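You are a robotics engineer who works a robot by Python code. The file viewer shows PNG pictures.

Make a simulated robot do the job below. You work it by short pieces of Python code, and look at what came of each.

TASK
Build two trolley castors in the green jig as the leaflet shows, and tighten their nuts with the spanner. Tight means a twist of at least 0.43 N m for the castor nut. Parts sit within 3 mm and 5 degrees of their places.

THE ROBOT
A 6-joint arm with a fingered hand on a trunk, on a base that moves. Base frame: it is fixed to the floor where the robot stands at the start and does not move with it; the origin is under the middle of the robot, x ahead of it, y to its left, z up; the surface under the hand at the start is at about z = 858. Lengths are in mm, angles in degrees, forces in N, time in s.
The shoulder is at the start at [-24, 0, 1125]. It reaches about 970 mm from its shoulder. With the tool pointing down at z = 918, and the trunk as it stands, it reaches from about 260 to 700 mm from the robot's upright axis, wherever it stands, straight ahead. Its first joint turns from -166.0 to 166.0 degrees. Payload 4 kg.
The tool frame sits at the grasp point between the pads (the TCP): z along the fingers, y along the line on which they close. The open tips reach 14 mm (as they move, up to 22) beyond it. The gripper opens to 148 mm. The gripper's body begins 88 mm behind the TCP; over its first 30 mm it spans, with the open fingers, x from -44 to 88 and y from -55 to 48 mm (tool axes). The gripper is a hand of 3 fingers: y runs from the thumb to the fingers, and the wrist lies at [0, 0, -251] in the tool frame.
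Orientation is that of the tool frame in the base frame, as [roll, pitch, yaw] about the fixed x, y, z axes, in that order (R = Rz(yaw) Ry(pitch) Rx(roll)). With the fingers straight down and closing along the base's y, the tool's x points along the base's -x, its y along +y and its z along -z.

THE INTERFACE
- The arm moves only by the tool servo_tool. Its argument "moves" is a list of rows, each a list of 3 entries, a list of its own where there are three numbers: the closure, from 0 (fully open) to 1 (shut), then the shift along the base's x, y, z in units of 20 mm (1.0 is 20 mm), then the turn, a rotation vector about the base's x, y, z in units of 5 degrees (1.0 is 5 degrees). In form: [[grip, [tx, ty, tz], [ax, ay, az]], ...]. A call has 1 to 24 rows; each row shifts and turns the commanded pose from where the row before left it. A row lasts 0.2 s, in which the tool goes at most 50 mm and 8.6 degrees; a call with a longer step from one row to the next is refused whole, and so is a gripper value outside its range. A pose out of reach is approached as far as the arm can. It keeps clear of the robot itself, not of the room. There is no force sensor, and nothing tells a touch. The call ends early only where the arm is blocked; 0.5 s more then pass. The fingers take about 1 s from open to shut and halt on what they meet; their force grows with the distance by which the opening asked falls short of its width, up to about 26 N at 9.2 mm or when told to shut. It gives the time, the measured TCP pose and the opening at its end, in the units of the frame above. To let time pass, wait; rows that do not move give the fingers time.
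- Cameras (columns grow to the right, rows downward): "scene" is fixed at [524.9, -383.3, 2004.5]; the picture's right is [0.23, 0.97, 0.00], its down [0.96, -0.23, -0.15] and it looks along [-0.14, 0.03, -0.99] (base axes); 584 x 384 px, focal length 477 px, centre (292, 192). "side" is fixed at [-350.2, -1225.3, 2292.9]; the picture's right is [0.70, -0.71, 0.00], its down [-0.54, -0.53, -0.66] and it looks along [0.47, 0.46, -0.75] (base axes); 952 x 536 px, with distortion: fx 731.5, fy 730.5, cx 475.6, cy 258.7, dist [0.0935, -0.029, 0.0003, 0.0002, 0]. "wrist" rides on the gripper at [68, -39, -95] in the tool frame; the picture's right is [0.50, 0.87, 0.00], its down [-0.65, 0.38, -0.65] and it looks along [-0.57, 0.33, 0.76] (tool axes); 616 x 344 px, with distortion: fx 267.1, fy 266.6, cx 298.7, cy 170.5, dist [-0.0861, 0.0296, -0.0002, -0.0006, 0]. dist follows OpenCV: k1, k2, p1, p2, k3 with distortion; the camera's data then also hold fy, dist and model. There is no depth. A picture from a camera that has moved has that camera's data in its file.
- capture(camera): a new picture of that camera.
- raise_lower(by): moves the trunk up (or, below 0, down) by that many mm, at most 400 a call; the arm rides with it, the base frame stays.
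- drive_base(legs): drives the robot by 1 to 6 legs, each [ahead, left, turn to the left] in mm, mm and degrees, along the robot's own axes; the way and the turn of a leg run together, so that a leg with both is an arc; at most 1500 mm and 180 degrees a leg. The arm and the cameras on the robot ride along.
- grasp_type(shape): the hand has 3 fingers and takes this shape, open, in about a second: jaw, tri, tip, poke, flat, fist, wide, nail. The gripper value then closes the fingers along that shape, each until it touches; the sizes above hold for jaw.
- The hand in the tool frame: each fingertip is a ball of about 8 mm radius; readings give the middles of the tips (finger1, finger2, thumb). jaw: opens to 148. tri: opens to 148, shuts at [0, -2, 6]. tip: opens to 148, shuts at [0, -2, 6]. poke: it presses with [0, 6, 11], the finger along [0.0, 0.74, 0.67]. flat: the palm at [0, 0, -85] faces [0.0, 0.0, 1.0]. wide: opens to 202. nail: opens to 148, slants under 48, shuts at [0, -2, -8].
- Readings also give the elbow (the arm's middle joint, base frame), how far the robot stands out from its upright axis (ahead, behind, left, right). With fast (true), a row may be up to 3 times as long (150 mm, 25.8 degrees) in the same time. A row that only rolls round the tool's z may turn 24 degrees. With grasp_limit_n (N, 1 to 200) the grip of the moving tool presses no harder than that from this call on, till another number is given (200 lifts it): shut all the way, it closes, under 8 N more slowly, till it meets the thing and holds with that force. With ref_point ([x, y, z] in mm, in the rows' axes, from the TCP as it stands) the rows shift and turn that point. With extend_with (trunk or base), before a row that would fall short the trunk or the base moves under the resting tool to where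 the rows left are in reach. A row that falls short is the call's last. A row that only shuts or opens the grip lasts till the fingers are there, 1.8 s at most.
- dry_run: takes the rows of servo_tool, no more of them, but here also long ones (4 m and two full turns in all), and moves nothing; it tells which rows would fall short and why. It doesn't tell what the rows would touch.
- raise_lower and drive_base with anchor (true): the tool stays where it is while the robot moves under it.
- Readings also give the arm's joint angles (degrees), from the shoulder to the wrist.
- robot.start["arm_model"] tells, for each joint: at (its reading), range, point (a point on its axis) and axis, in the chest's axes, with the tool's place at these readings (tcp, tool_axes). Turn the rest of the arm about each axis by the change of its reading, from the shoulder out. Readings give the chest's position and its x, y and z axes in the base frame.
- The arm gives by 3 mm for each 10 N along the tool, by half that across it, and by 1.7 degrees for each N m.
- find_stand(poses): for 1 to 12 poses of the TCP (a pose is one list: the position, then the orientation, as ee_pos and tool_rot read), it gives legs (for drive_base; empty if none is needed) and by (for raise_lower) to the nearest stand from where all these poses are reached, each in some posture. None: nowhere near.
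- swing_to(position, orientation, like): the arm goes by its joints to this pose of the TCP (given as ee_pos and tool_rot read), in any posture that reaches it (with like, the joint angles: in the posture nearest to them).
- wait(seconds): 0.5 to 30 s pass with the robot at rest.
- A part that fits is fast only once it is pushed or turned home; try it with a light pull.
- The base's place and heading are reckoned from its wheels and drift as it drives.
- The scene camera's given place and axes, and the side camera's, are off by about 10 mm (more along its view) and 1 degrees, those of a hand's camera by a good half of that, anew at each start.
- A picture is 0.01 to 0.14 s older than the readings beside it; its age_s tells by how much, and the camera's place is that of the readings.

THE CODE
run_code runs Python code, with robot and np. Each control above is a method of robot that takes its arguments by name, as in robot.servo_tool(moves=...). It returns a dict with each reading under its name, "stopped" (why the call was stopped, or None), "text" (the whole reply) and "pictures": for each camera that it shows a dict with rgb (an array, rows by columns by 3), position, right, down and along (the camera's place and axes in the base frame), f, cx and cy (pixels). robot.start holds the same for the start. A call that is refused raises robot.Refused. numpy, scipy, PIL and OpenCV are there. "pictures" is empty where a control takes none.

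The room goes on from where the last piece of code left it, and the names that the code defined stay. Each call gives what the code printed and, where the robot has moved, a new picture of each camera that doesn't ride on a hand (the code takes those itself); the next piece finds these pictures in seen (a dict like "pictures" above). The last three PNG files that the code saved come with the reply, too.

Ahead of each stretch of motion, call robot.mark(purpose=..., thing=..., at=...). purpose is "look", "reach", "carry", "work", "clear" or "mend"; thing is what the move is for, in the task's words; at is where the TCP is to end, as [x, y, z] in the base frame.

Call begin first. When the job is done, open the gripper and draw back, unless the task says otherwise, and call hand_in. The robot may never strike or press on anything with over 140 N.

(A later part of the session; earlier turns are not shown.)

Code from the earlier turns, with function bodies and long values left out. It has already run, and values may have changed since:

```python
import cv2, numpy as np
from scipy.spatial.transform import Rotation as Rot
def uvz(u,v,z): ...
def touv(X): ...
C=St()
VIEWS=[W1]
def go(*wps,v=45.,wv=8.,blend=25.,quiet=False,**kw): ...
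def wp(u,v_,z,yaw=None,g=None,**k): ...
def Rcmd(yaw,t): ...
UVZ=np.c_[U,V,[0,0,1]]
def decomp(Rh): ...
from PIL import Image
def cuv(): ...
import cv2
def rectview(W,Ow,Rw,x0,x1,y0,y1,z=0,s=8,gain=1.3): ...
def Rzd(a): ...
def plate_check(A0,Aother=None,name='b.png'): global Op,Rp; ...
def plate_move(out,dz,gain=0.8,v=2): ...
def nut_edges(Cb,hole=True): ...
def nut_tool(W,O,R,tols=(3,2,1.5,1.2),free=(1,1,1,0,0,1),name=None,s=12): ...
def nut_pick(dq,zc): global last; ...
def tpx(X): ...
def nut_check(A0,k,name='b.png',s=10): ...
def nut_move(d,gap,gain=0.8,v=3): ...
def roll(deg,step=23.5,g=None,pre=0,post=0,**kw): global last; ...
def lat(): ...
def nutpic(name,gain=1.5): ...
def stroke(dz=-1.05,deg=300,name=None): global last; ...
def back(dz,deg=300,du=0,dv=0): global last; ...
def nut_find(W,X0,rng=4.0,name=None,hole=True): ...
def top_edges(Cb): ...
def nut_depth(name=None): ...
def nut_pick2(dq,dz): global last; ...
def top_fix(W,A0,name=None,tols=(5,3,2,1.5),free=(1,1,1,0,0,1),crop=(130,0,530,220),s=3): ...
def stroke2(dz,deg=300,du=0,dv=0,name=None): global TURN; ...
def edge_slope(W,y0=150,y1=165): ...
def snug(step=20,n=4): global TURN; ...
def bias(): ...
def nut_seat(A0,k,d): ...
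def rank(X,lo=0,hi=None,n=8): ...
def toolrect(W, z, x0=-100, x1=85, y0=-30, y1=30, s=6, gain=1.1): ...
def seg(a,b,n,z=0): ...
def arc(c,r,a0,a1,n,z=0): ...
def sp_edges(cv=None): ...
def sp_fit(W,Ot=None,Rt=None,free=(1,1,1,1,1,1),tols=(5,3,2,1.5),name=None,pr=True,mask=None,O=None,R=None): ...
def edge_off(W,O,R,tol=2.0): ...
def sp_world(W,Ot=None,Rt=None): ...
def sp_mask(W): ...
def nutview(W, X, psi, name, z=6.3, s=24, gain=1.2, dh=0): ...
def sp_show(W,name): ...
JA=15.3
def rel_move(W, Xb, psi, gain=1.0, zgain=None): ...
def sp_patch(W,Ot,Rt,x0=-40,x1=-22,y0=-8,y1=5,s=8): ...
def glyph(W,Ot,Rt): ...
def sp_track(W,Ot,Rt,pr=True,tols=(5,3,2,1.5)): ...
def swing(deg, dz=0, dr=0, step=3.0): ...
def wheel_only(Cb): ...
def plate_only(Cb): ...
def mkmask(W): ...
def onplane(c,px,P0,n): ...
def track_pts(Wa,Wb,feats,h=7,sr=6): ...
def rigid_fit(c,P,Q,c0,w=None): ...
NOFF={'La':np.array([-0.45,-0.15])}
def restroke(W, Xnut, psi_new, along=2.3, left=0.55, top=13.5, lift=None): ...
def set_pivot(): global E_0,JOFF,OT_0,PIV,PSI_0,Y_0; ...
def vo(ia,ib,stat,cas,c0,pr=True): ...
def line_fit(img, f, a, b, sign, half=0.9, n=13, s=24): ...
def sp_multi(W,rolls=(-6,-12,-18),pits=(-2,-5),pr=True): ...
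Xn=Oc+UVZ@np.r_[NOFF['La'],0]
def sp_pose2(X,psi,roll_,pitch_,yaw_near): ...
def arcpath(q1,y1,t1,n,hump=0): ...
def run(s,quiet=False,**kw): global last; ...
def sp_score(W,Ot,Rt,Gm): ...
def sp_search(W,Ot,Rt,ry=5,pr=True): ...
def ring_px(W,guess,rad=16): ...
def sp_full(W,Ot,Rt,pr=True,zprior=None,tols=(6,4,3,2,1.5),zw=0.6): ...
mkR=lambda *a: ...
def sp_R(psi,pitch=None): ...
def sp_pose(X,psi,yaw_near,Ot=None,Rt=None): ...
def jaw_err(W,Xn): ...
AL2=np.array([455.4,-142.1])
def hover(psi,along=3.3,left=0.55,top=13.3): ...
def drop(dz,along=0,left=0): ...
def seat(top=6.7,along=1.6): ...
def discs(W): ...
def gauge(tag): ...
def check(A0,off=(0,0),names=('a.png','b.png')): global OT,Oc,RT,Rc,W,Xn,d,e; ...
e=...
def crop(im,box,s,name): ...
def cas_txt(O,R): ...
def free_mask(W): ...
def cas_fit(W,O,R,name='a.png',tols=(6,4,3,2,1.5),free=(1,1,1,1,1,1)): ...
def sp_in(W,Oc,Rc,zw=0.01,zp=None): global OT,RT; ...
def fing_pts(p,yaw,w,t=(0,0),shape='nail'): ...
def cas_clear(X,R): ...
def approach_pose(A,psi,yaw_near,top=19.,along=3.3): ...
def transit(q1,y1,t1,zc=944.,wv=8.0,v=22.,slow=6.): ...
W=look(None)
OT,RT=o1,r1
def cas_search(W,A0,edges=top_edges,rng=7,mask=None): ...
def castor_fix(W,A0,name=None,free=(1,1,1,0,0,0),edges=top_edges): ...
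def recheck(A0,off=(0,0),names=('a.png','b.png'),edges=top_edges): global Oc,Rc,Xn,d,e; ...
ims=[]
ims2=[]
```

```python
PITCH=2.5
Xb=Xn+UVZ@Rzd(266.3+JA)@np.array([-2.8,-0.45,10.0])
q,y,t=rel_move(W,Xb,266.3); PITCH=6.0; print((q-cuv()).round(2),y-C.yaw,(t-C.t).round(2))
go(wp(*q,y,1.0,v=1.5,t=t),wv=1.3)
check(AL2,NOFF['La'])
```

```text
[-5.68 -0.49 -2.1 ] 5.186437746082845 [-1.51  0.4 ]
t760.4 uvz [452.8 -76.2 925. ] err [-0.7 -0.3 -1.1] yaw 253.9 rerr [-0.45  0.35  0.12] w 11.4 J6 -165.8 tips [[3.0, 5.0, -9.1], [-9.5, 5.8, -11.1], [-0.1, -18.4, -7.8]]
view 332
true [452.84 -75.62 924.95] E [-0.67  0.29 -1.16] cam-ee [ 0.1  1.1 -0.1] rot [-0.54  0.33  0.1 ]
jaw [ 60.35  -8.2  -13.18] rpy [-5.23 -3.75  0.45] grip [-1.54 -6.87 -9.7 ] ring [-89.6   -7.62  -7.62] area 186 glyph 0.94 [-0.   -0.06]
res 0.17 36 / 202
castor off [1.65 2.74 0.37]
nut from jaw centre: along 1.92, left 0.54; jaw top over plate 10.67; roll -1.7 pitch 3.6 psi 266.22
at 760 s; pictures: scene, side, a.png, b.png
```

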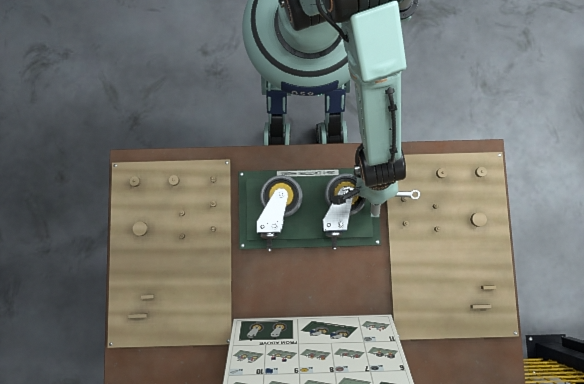

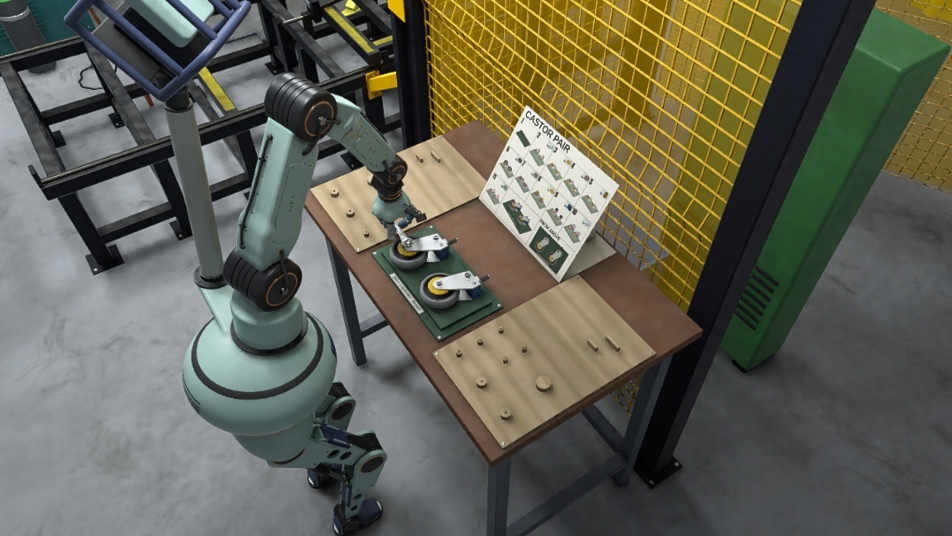

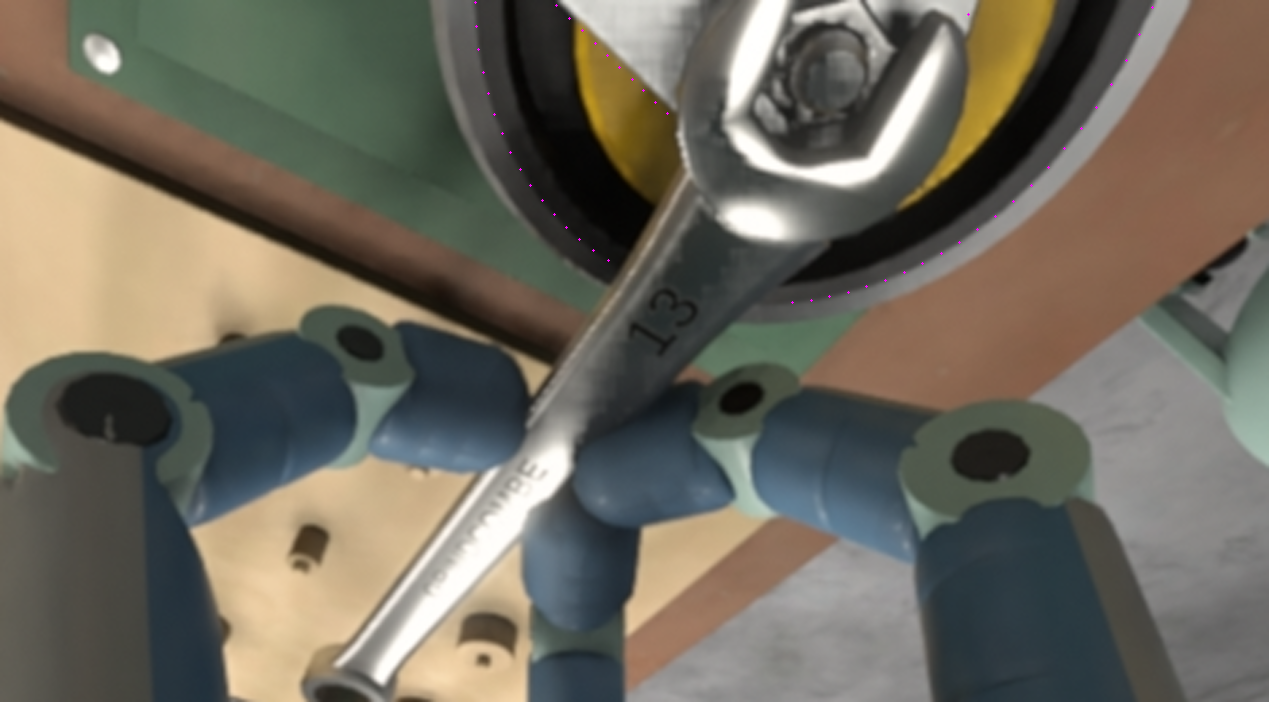

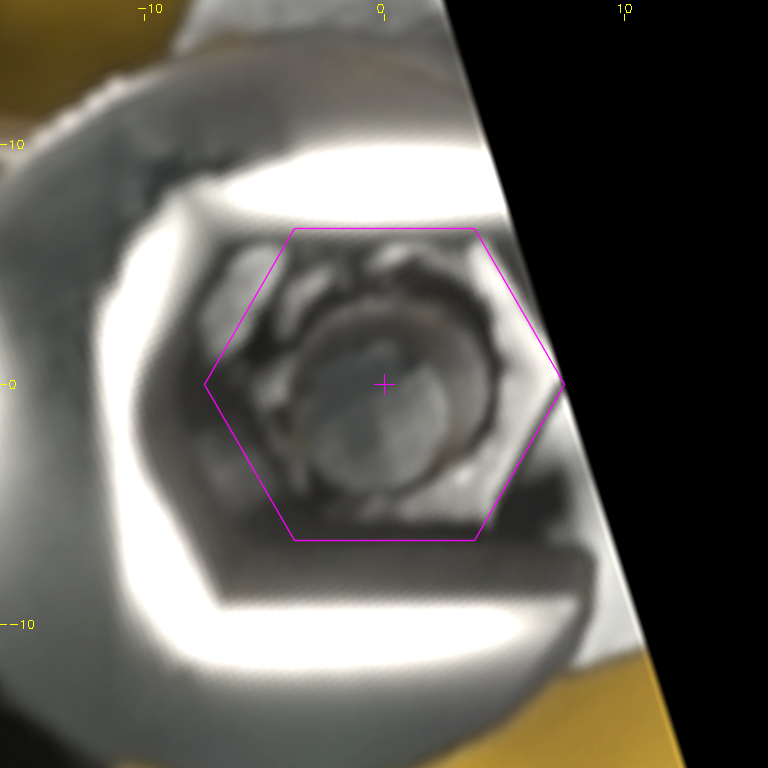

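```python
dd=Rzd(e[2]+JA)@np.array([-0.5,1.2,0]); q=cuv()+dd+[0,0,-1.2]
go(wp(*q,C.yaw,1.0,v=0.6))
check(AL2,NOFF['La'])
```

```text
t761.2 uvz [453.7 -75.2 923.3] err [-0.9 -0.  -1.6] yaw 253.9 rerr [-0.45  0.35  0.12] w 11.5 J6 -165.7 tips [[3.0, 5.0, -9.1], [-9.5, 5.8, -11.1], [-0.1, -18.4, -7.8]]
view 333
true [454.2  -75.07 923.5 ] E [-0.39  0.11 -1.4 ] cam-ee [1.  0.2 0.4] rot [-0.49  0.21  0.11]
jaw [ 60.25  -7.24 -14.32] rpy [-5.4  -4.81 -0.47] grip [-1.59 -6.9  -9.7 ] ring [-89.57  -9.07  -5.99] area 180 glyph 0.92 [-0.01 -0.06]
res 0.15 36 / 202
castor off [ 1.89  2.64 -0.12]
nut from jaw centre: along 2.58, left 0.34; jaw top over plate 10.76; roll -2.1 pitch 2.7 psi 265.26
at 761 s; pictures: scene, side, a.png, b.png
```

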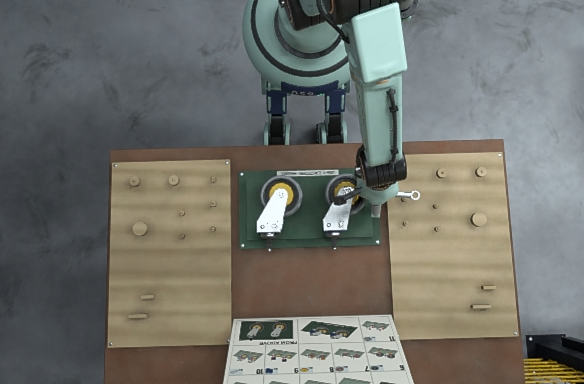

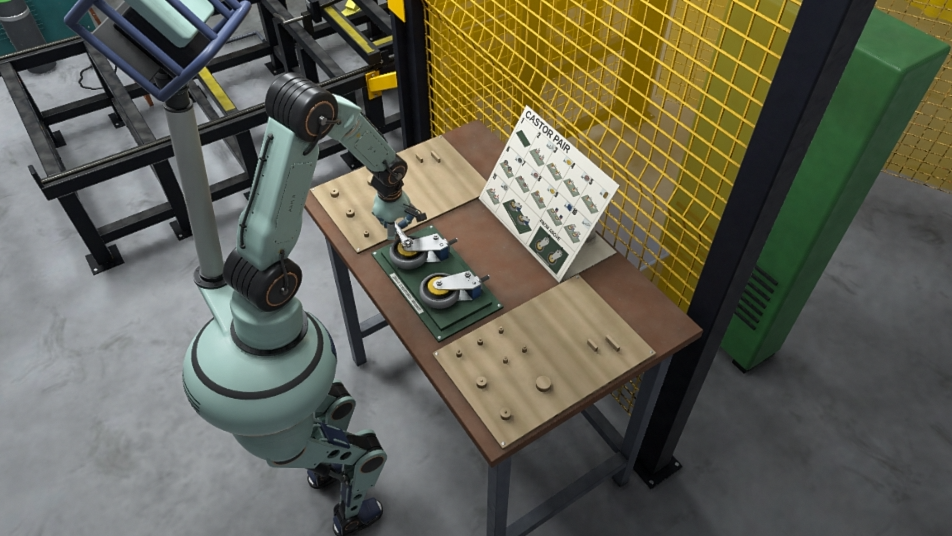

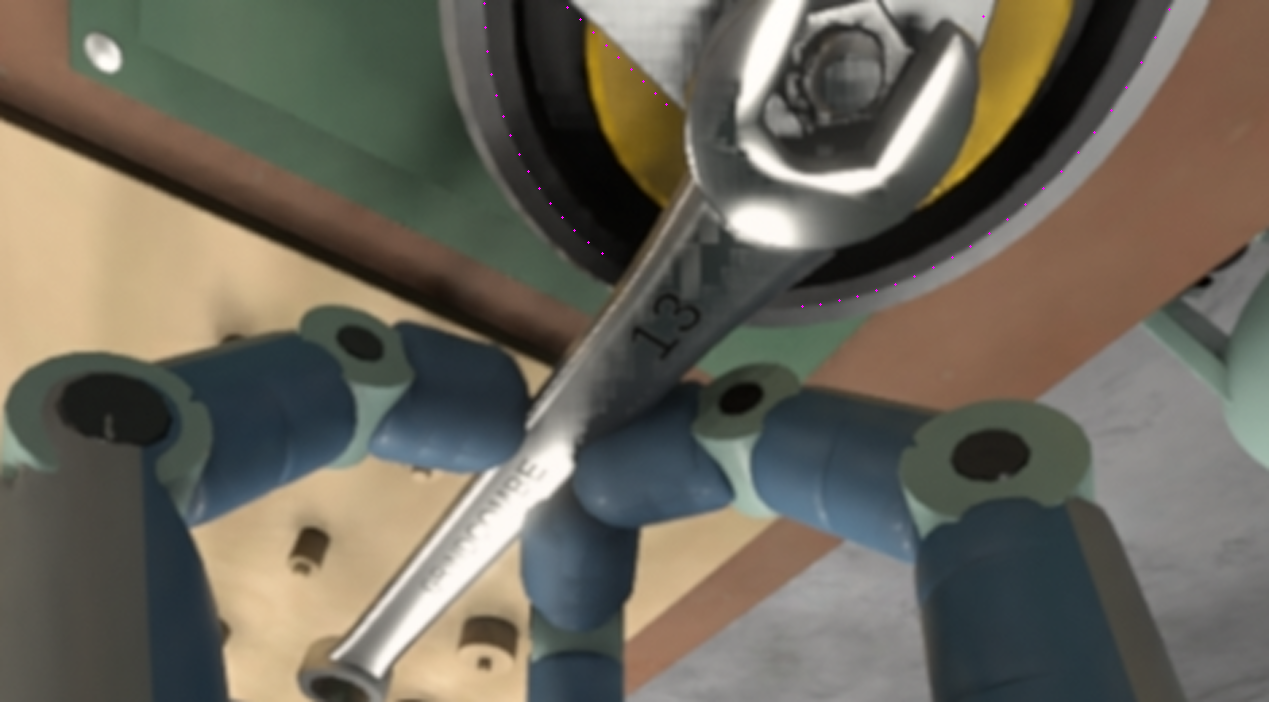

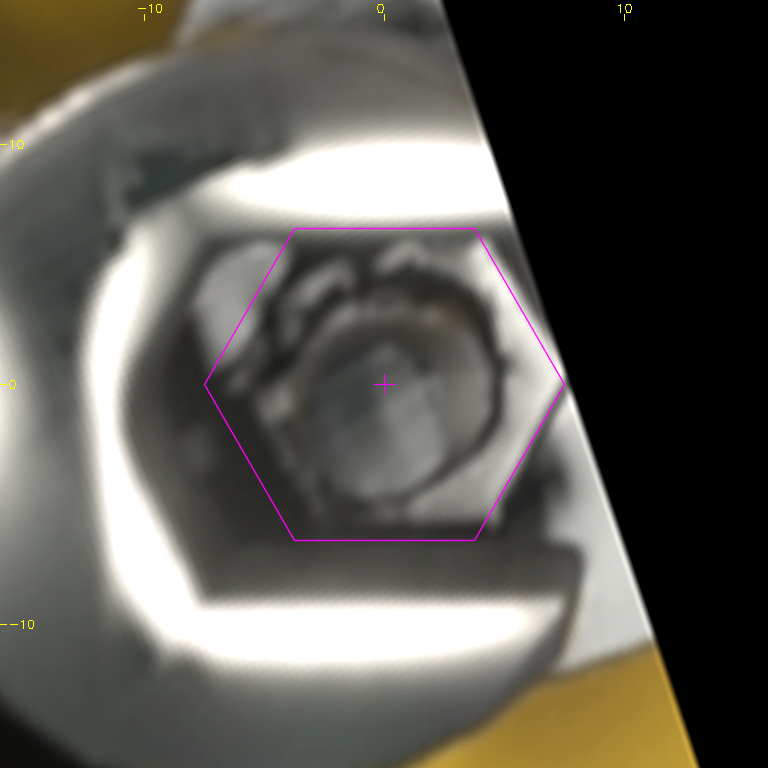

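```python
dd=Rzd(e[2]+JA)@np.array([-0.5,0.0,0]); q=cuv()+dd
go(wp(*q,C.yaw+1.3,1.0,v=0.6,t=Rzd(1.3)[:2,:2]@C.t),wv=0.45)
check(AL2,NOFF['La'])
```

```text
t762.1 uvz [452.1 -74.9 922.8] err [-2.4 -0.2 -2.1] yaw 255.2 rerr [-0.56  0.35 -0.08] w 11.2 J6 -166.8 tips [[3.0, 5.0, -9.1], [-9.5, 5.8, -11.1], [-0.1, -18.4, -7.8]]
view 334
true [453.36 -73.86 923.65] E [-1.14  0.83 -1.25] cam-ee [2.5 2.1 1.7] rot [-0.6   0.27  0.04]
jaw [ 60.22  -7.27 -14.54] rpy [-4.79 -5.   -0.45] grip [-1.6 -6.9 -9.7] ring [-89.57  -9.02  -5.72] area 174 glyph 0.92 [-0.01 -0.05]
res 0.13 36 / 202
castor off [2.42 2.7  0.2 ]
nut from jaw centre: along 3.79, left 0.05; jaw top over plate 10.92; roll -1.6 pitch 2.3 psi 266.50
at 762 s; pictures: scene, side, a.png, b.png
```

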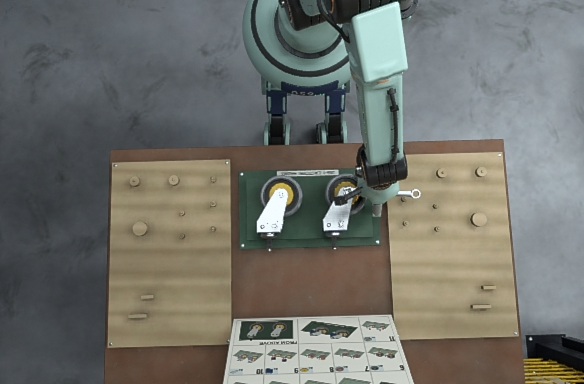

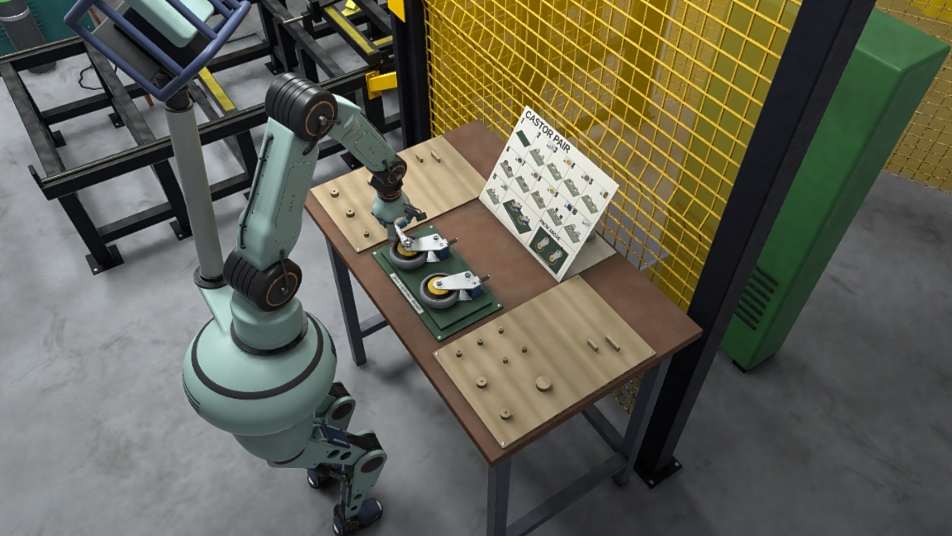

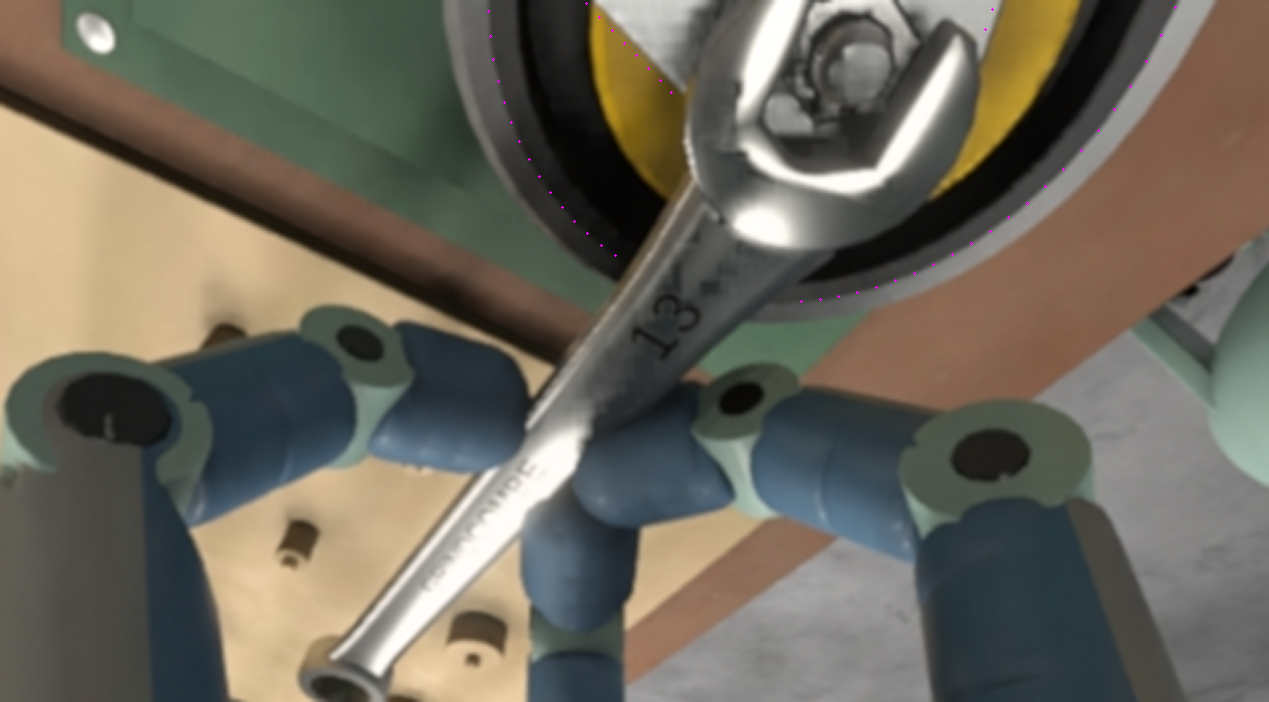

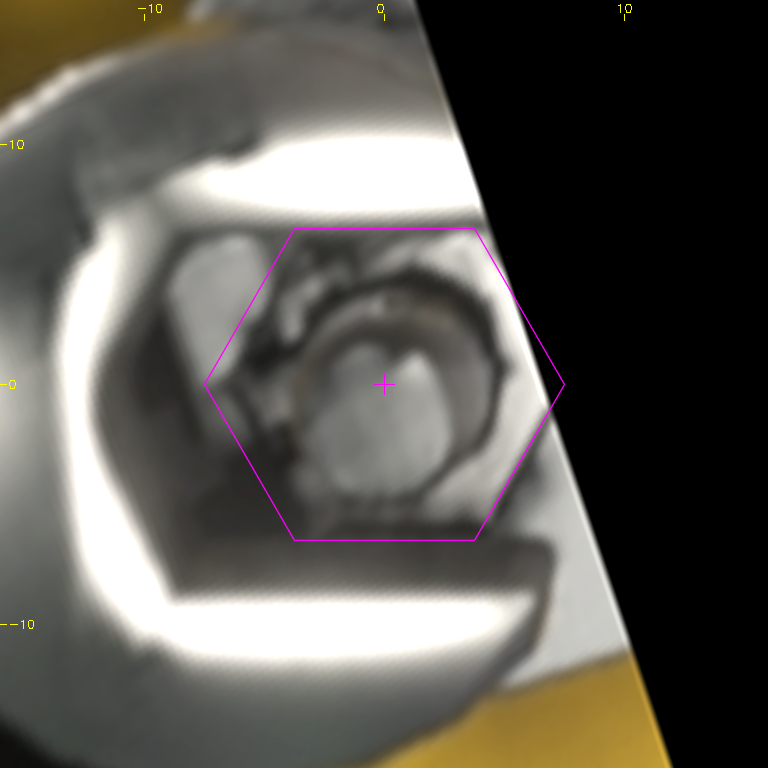

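```python
dd=Rzd(e[2]+JA)@np.array([1.1,0.1,0]); q=cuv()+dd
go(wp(*q,C.yaw,1.0,v=0.28))
check(AL2,NOFF['La'])
```

```text
t763.2 uvz [453.8 -74.5 924.5] err [-1.1  1.3 -0.4] yaw 255.2 rerr [-0.56  0.35 -0.08] w 11.6 J6 -167.1 tips [[5.0, 5.2, -9.5], [-9.5, 5.8, -11.1], [-0.1, -18.4, -7.8]]
view 335
true [453.82 -74.83 923.67] E [-1.    0.91 -1.24] cam-ee [ 0.1 -0.8 -1.7] rot [-0.63  0.39 -0.03]
jaw [ 60.21  -7.28 -14.29] rpy [-4.13 -4.75 -0.25] grip [-1.63 -6.69 -9.71] ring [-89.62  -8.45  -6.11] area 174 glyph 0.92 [-0.02 -0.05]
res 0.16 36 / 202
castor off [1.71 2.64 0.54]
nut from jaw centre: along 2.70, left -0.88; jaw top over plate 10.37; roll -1.0 pitch 2.3 psi 266.64
at 763 s; pictures: scene, side, a.png, b.png
```

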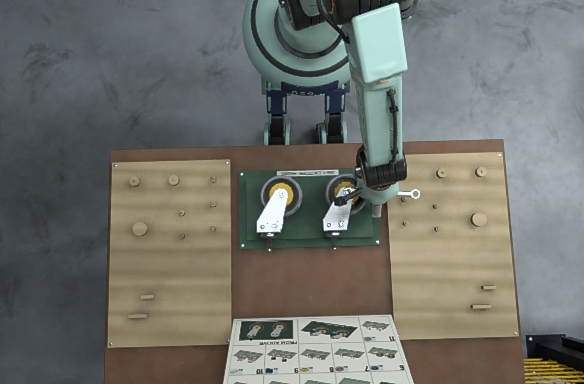

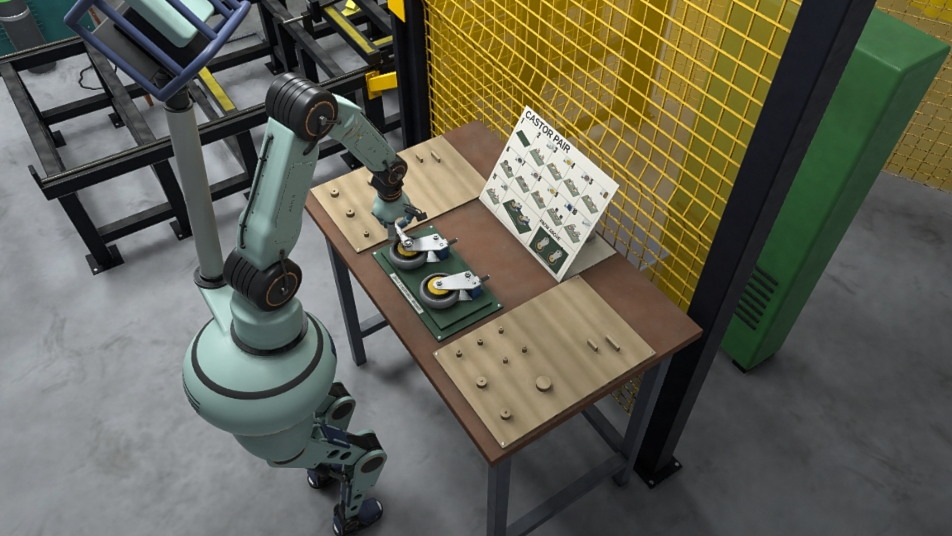

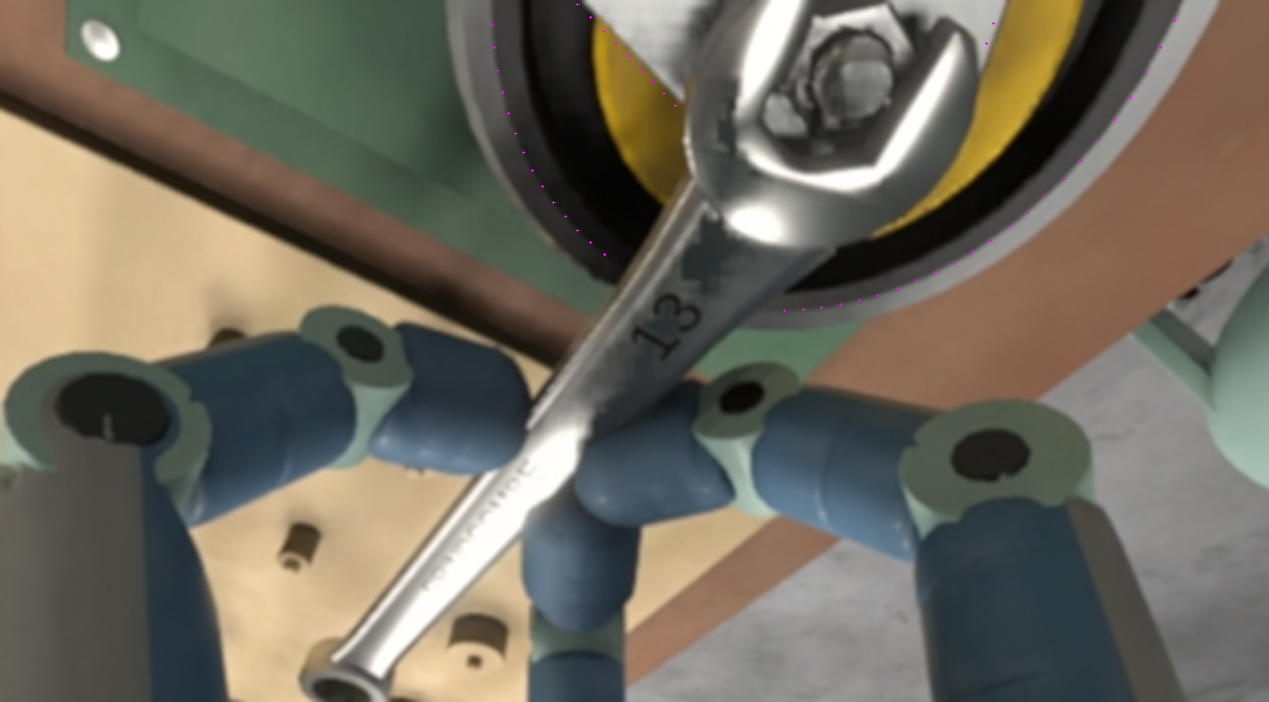

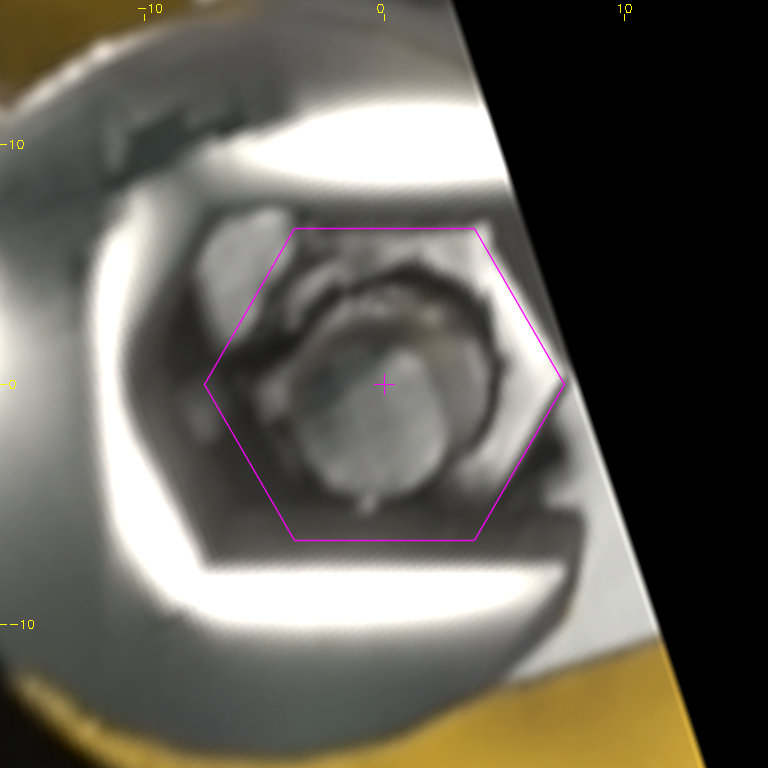

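```python
def head_move(along=0,left=0,dz=0,dyaw=0,droll=0,dpitch=0,rows=5):
    # small move of the hand: shift in the jaws' axes, turn about the grip
    Rj=Rzd(e[2]+JA); Rs_=Rzd(e[2]); Rh=Rcmd(C.yaw,C.t).as_matrix()
    dR=Rot.from_rotvec(UVZ@(Rs_@np.array([droll,dpitch,dyaw])),degrees=True).as_matrix()
    g=OT+RT@[-62,-0.9,-1.9]; Rn=dR@Rh; y,t=decomp(Rn); y=C.yaw+(y-C.yaw+180)%360-180
    q=cuv()+Rj@np.array([along,left,dz])+touv(Rh@g-Rn@g); q0=cuv(); y0=C.yaw; t0=C.t.copy()
    run(np.array([np.r_[uvz(*(q0+(q-q0)*k/rows)),y0+(y-y0)*k/rows,1.0,t0+(t-t0)*k/rows] for k in range(1,rows+1)]))
head_move(along=-0.3,left=-1.0,dz=-1.0,dyaw=-1.4,droll=-1.8,rows=8)
check(AL2,NOFF['La'])
```

```text
t765.3 uvz [453.5 -74.2 924.8] err [-0.   1.3  0.7] yaw 253.7 rerr [-0.65  0.25 -0.06] w 11.7 J6 -165.7 tips [[5.0, 5.2, -9.5], [-9.5, 5.8, -11.1], [-0.1, -18.4, -7.8]]
view 336
true [452.82 -73.68 924.59] E [-0.72  1.81  0.49] cam-ee [-1.4  1.  -0.4] rot [-0.69  0.09 -0.03]
jaw [ 60.28  -8.31 -14.06] rpy [-4.62 -4.55  0.51] grip [-1.56 -6.9  -9.71] ring [-89.58  -7.52  -6.42] area 183 glyph 0.94 [-0.02 -0.03]
res 0.17 35 / 202
castor off [2.04 2.82 0.94]
nut from jaw centre: along 3.79, left 0.62; jaw top over plate 10.57; roll -2.8 pitch 3.0 psi 265.92
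at 765 s; pictures: scene, side, a.png, b.png
```

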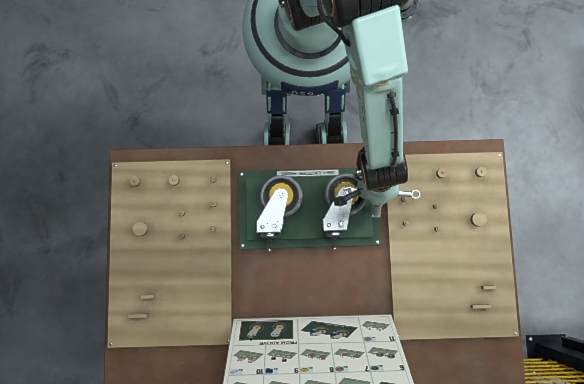

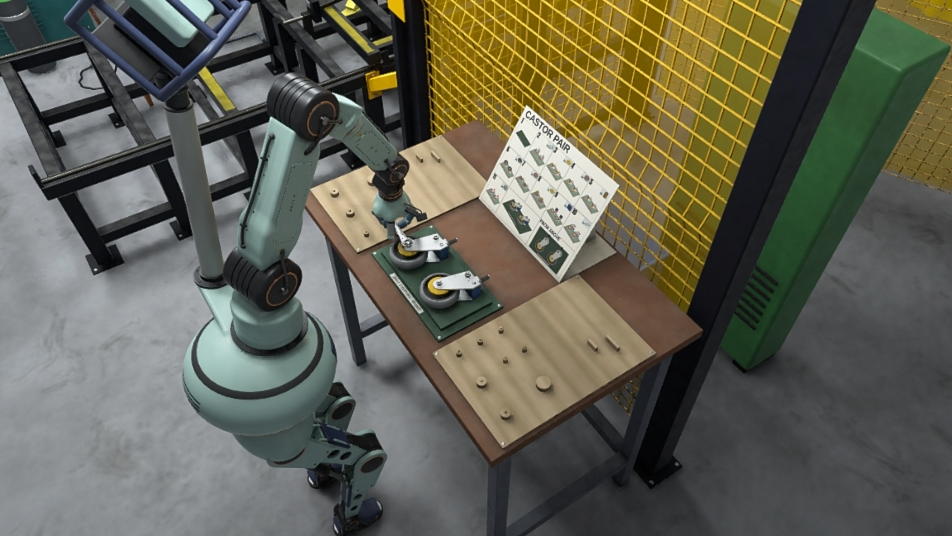

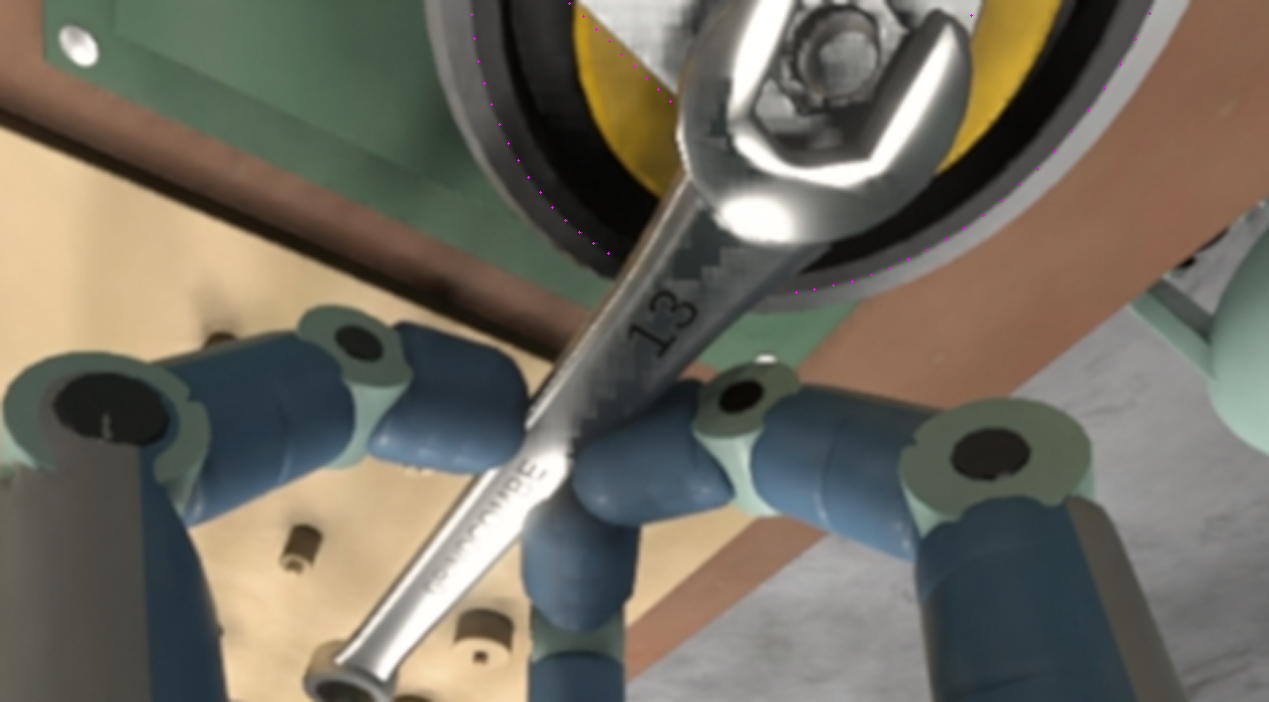

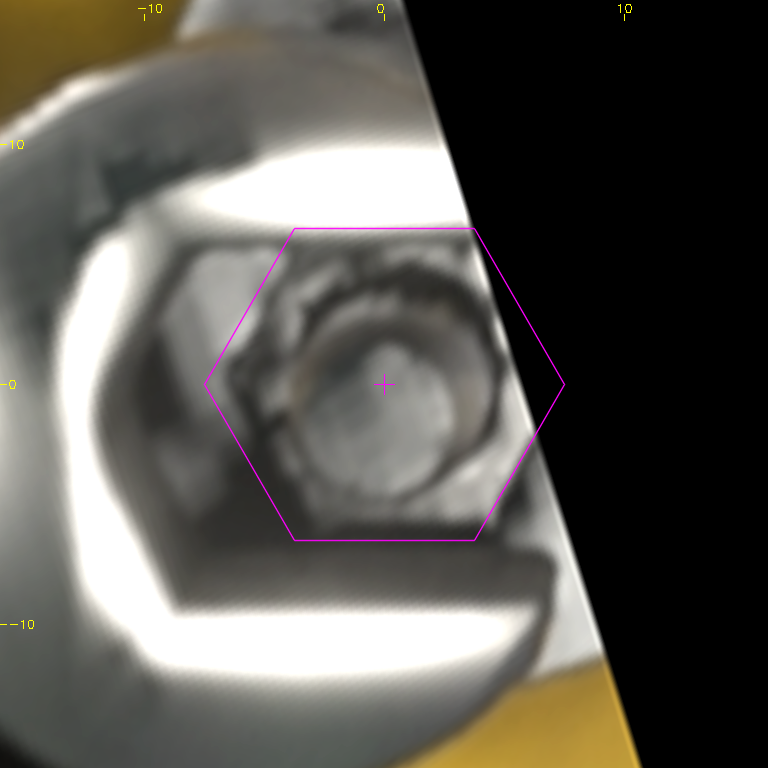

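```python
set_pivot(); swing(-2.6,dz=-1.2,dr=-0.3,step=0.37)
check(AL2,NOFF['La'])
```

```text
t767.1 uvz [449.1 -74.7 922.5] err [-1.5  1.4 -0.4] yaw 256.3 rerr [-0.46  0.12  0.33] w 11.7 J6 -170.0 tips [[2.6, 4.9, -10.4], [-7.6, 5.7, -11.0], [-0.1, -18.4, -7.8]]
view 337
true [449.79 -74.36 921.8 ] E [-0.81  1.7  -1.1 ] cam-ee [ 1.3  0.7 -1.4] rot [-0.48  0.11  0.32]
jaw [ 59.99  -8.29 -15.73] rpy [-5.27 -6.11  0.59] grip [-1.71 -6.81 -9.72] ring [-89.61  -7.35  -4.02] area 171 glyph 0.94 [-0.02 -0.03]
res 0.14 35 / 202
castor off [2.12 3.19 0.2 ]
nut from jaw centre: along 3.08, left 0.56; jaw top over plate 9.98; roll -3.9 pitch 1.8 psi 268.89
at 767 s; pictures: scene, side, a.png, b.png
```

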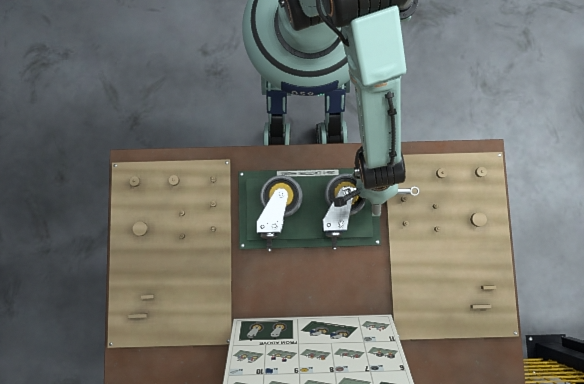

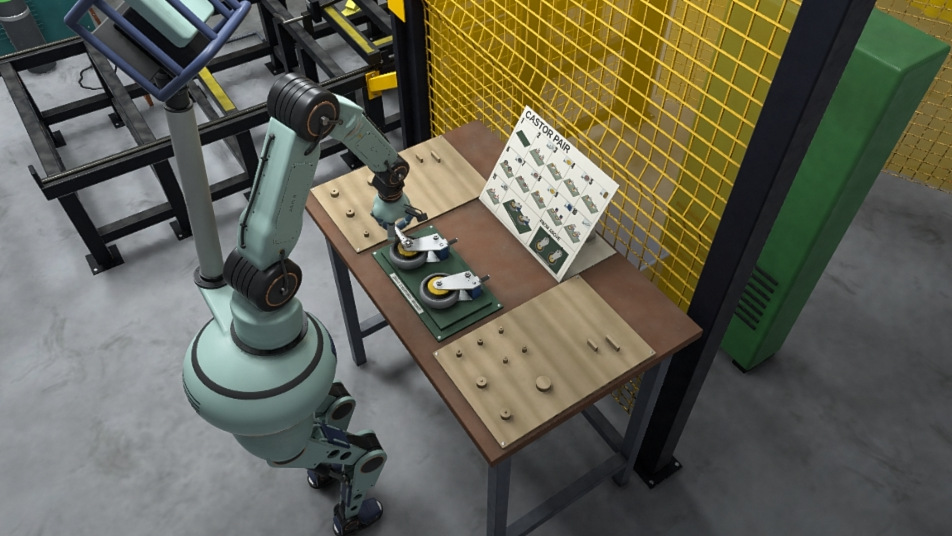

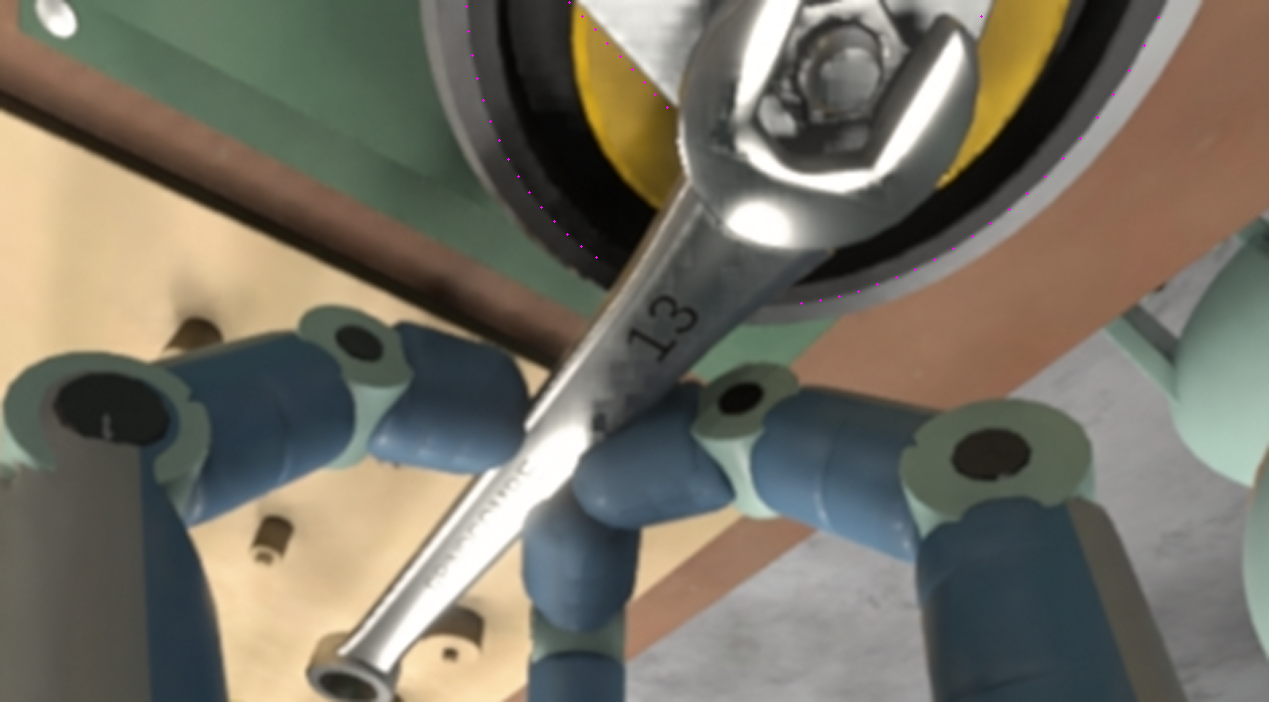

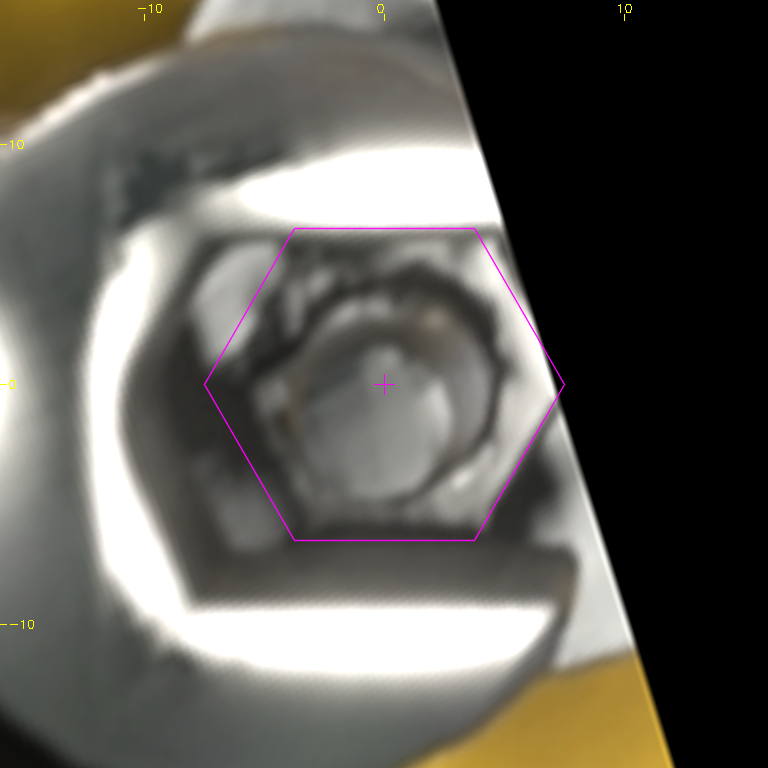

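```python
robot.mark(purpose='mend',thing='spanner, slide onto the left axle nut',at=list(uvz(*(cuv()+Rzd(e[2]+JA)@np.array([-12.3,0,0])))))
head_move(along=-12.3,left=1.6,dz=-0.2,dyaw=-1.5,droll=3.2,rows=7)
check(AL2,NOFF['La'])
```

```text
t768.9 uvz [446.8 -63.7 920.3] err [-2.7 -0.2 -2.1] yaw 255.0 rerr [-0.63  0.06  0.5 ] w 11.7 J6 -163.1 tips [[2.6, 4.9, -10.4], [-9.0, 6.0, -11.1], [-0.1, -18.4, -7.8]]
view 338
true [446.84 -63.1  920.54] E [-2.72  0.49 -1.82] cam-ee [0.  1.3 0.5] rot [-0.58  0.01  0.18]
jaw [ 59.86  -7.76 -16.85] rpy [-4.92 -7.13  0.12] grip [-1.73 -6.78 -9.73] ring [-89.52  -8.01  -2.47] area 169 glyph 0.94 [-0.04 -0.02]
res 0.15 23 / 202
castor off [1.63 2.41 0.34]
nut from jaw centre: along 15.86, left 3.36; jaw top over plate 10.11; roll -0.6 pitch -0.1 psi 266.82
at 769 s; pictures: scene, side, a.png, b.png
```

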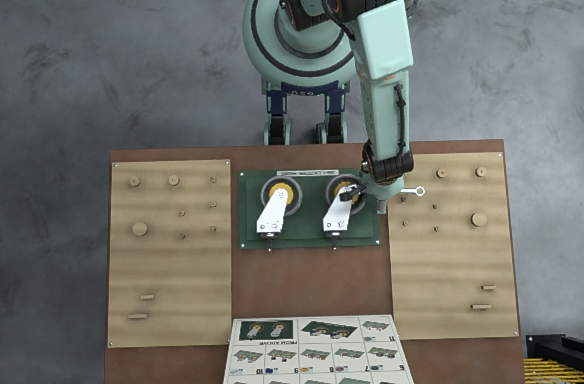

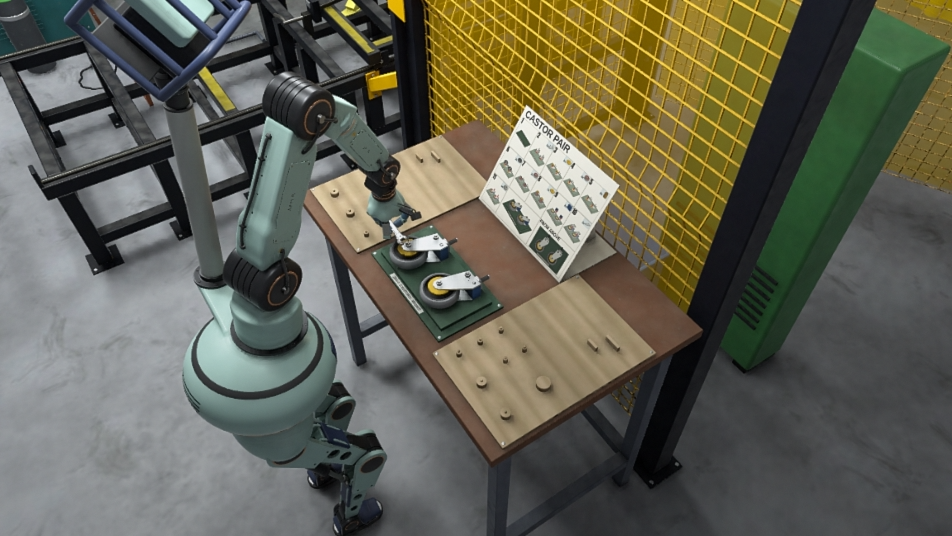

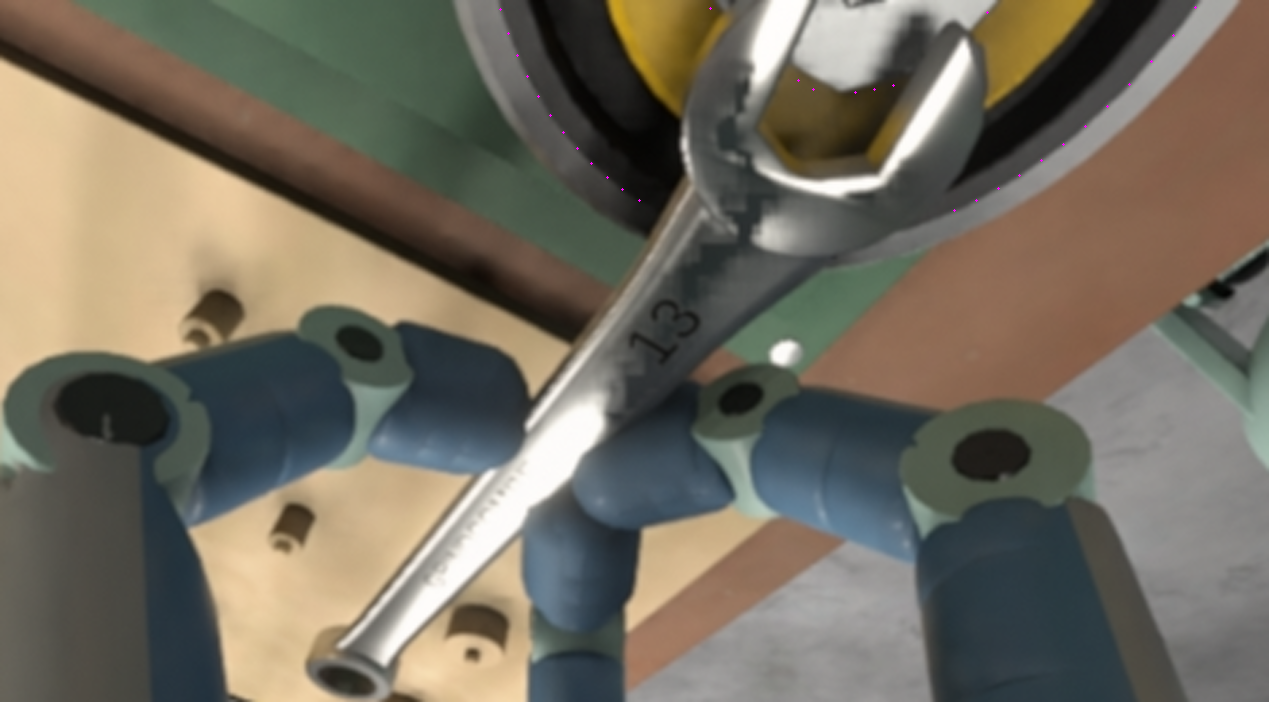

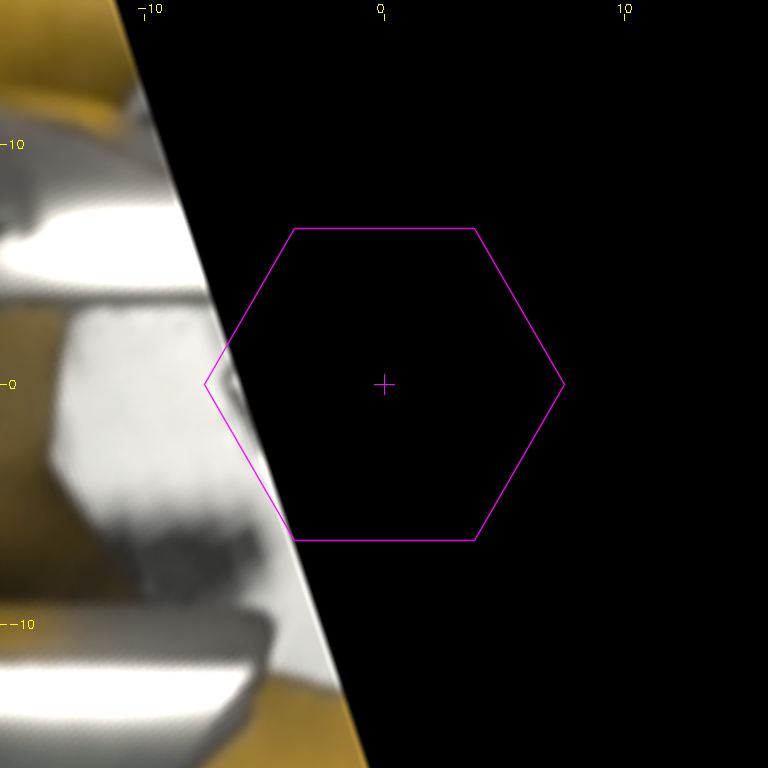

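```python
PITCH=2.6
Xb=Xn+UVZ@Rzd(267.0+JA)@np.array([-16.2,-0.55,6.2])
q,y,t=rel_move(W,Xb,267.0); PITCH=6.0; print((q-cuv()).round(2),y-C.yaw,(t-C.t).round(2))
go(wp(*q,y,1.0,v=1.2,t=t),wv=1.0)
check(AL2,NOFF['La'])
```

```text
[ 2.45  1.31 -0.92] 0.057302193327643636 [ 2.78 -0.03]
t769.7 uvz [450.3 -61.4 922.1] err [-1.7  0.9  0.7] yaw 255.1 rerr [-0.71 -0.03  0.13] w 11.7 J6 -172.3 tips [[2.6, 4.9, -10.4], [-9.0, 6.0, -11.1], [-0.1, -18.4, -7.8]]
view 339
true [450.69 -60.71 921.73] E [-1.33  1.57  0.29] cam-ee [ 0.7  1.3 -0.7] rot [-0.75 -0.05  0.17]
jaw [ 59.98  -7.73 -16.03] rpy [-5.44 -6.39  0.1 ] grip [-1.7  -6.77 -9.71] ring [-89.57  -8.08  -3.58] area 158 glyph 0.93 [-0.02 -0.04]
res 0.12 25 / 202
castor off [2.36 2.49 1.19]
nut from jaw centre: along 17.07, left -0.34; jaw top over plate 6.82; roll -0.3 pitch 3.3 psi 267.03
at 770 s; pictures: scene, side, a.png, b.png
```

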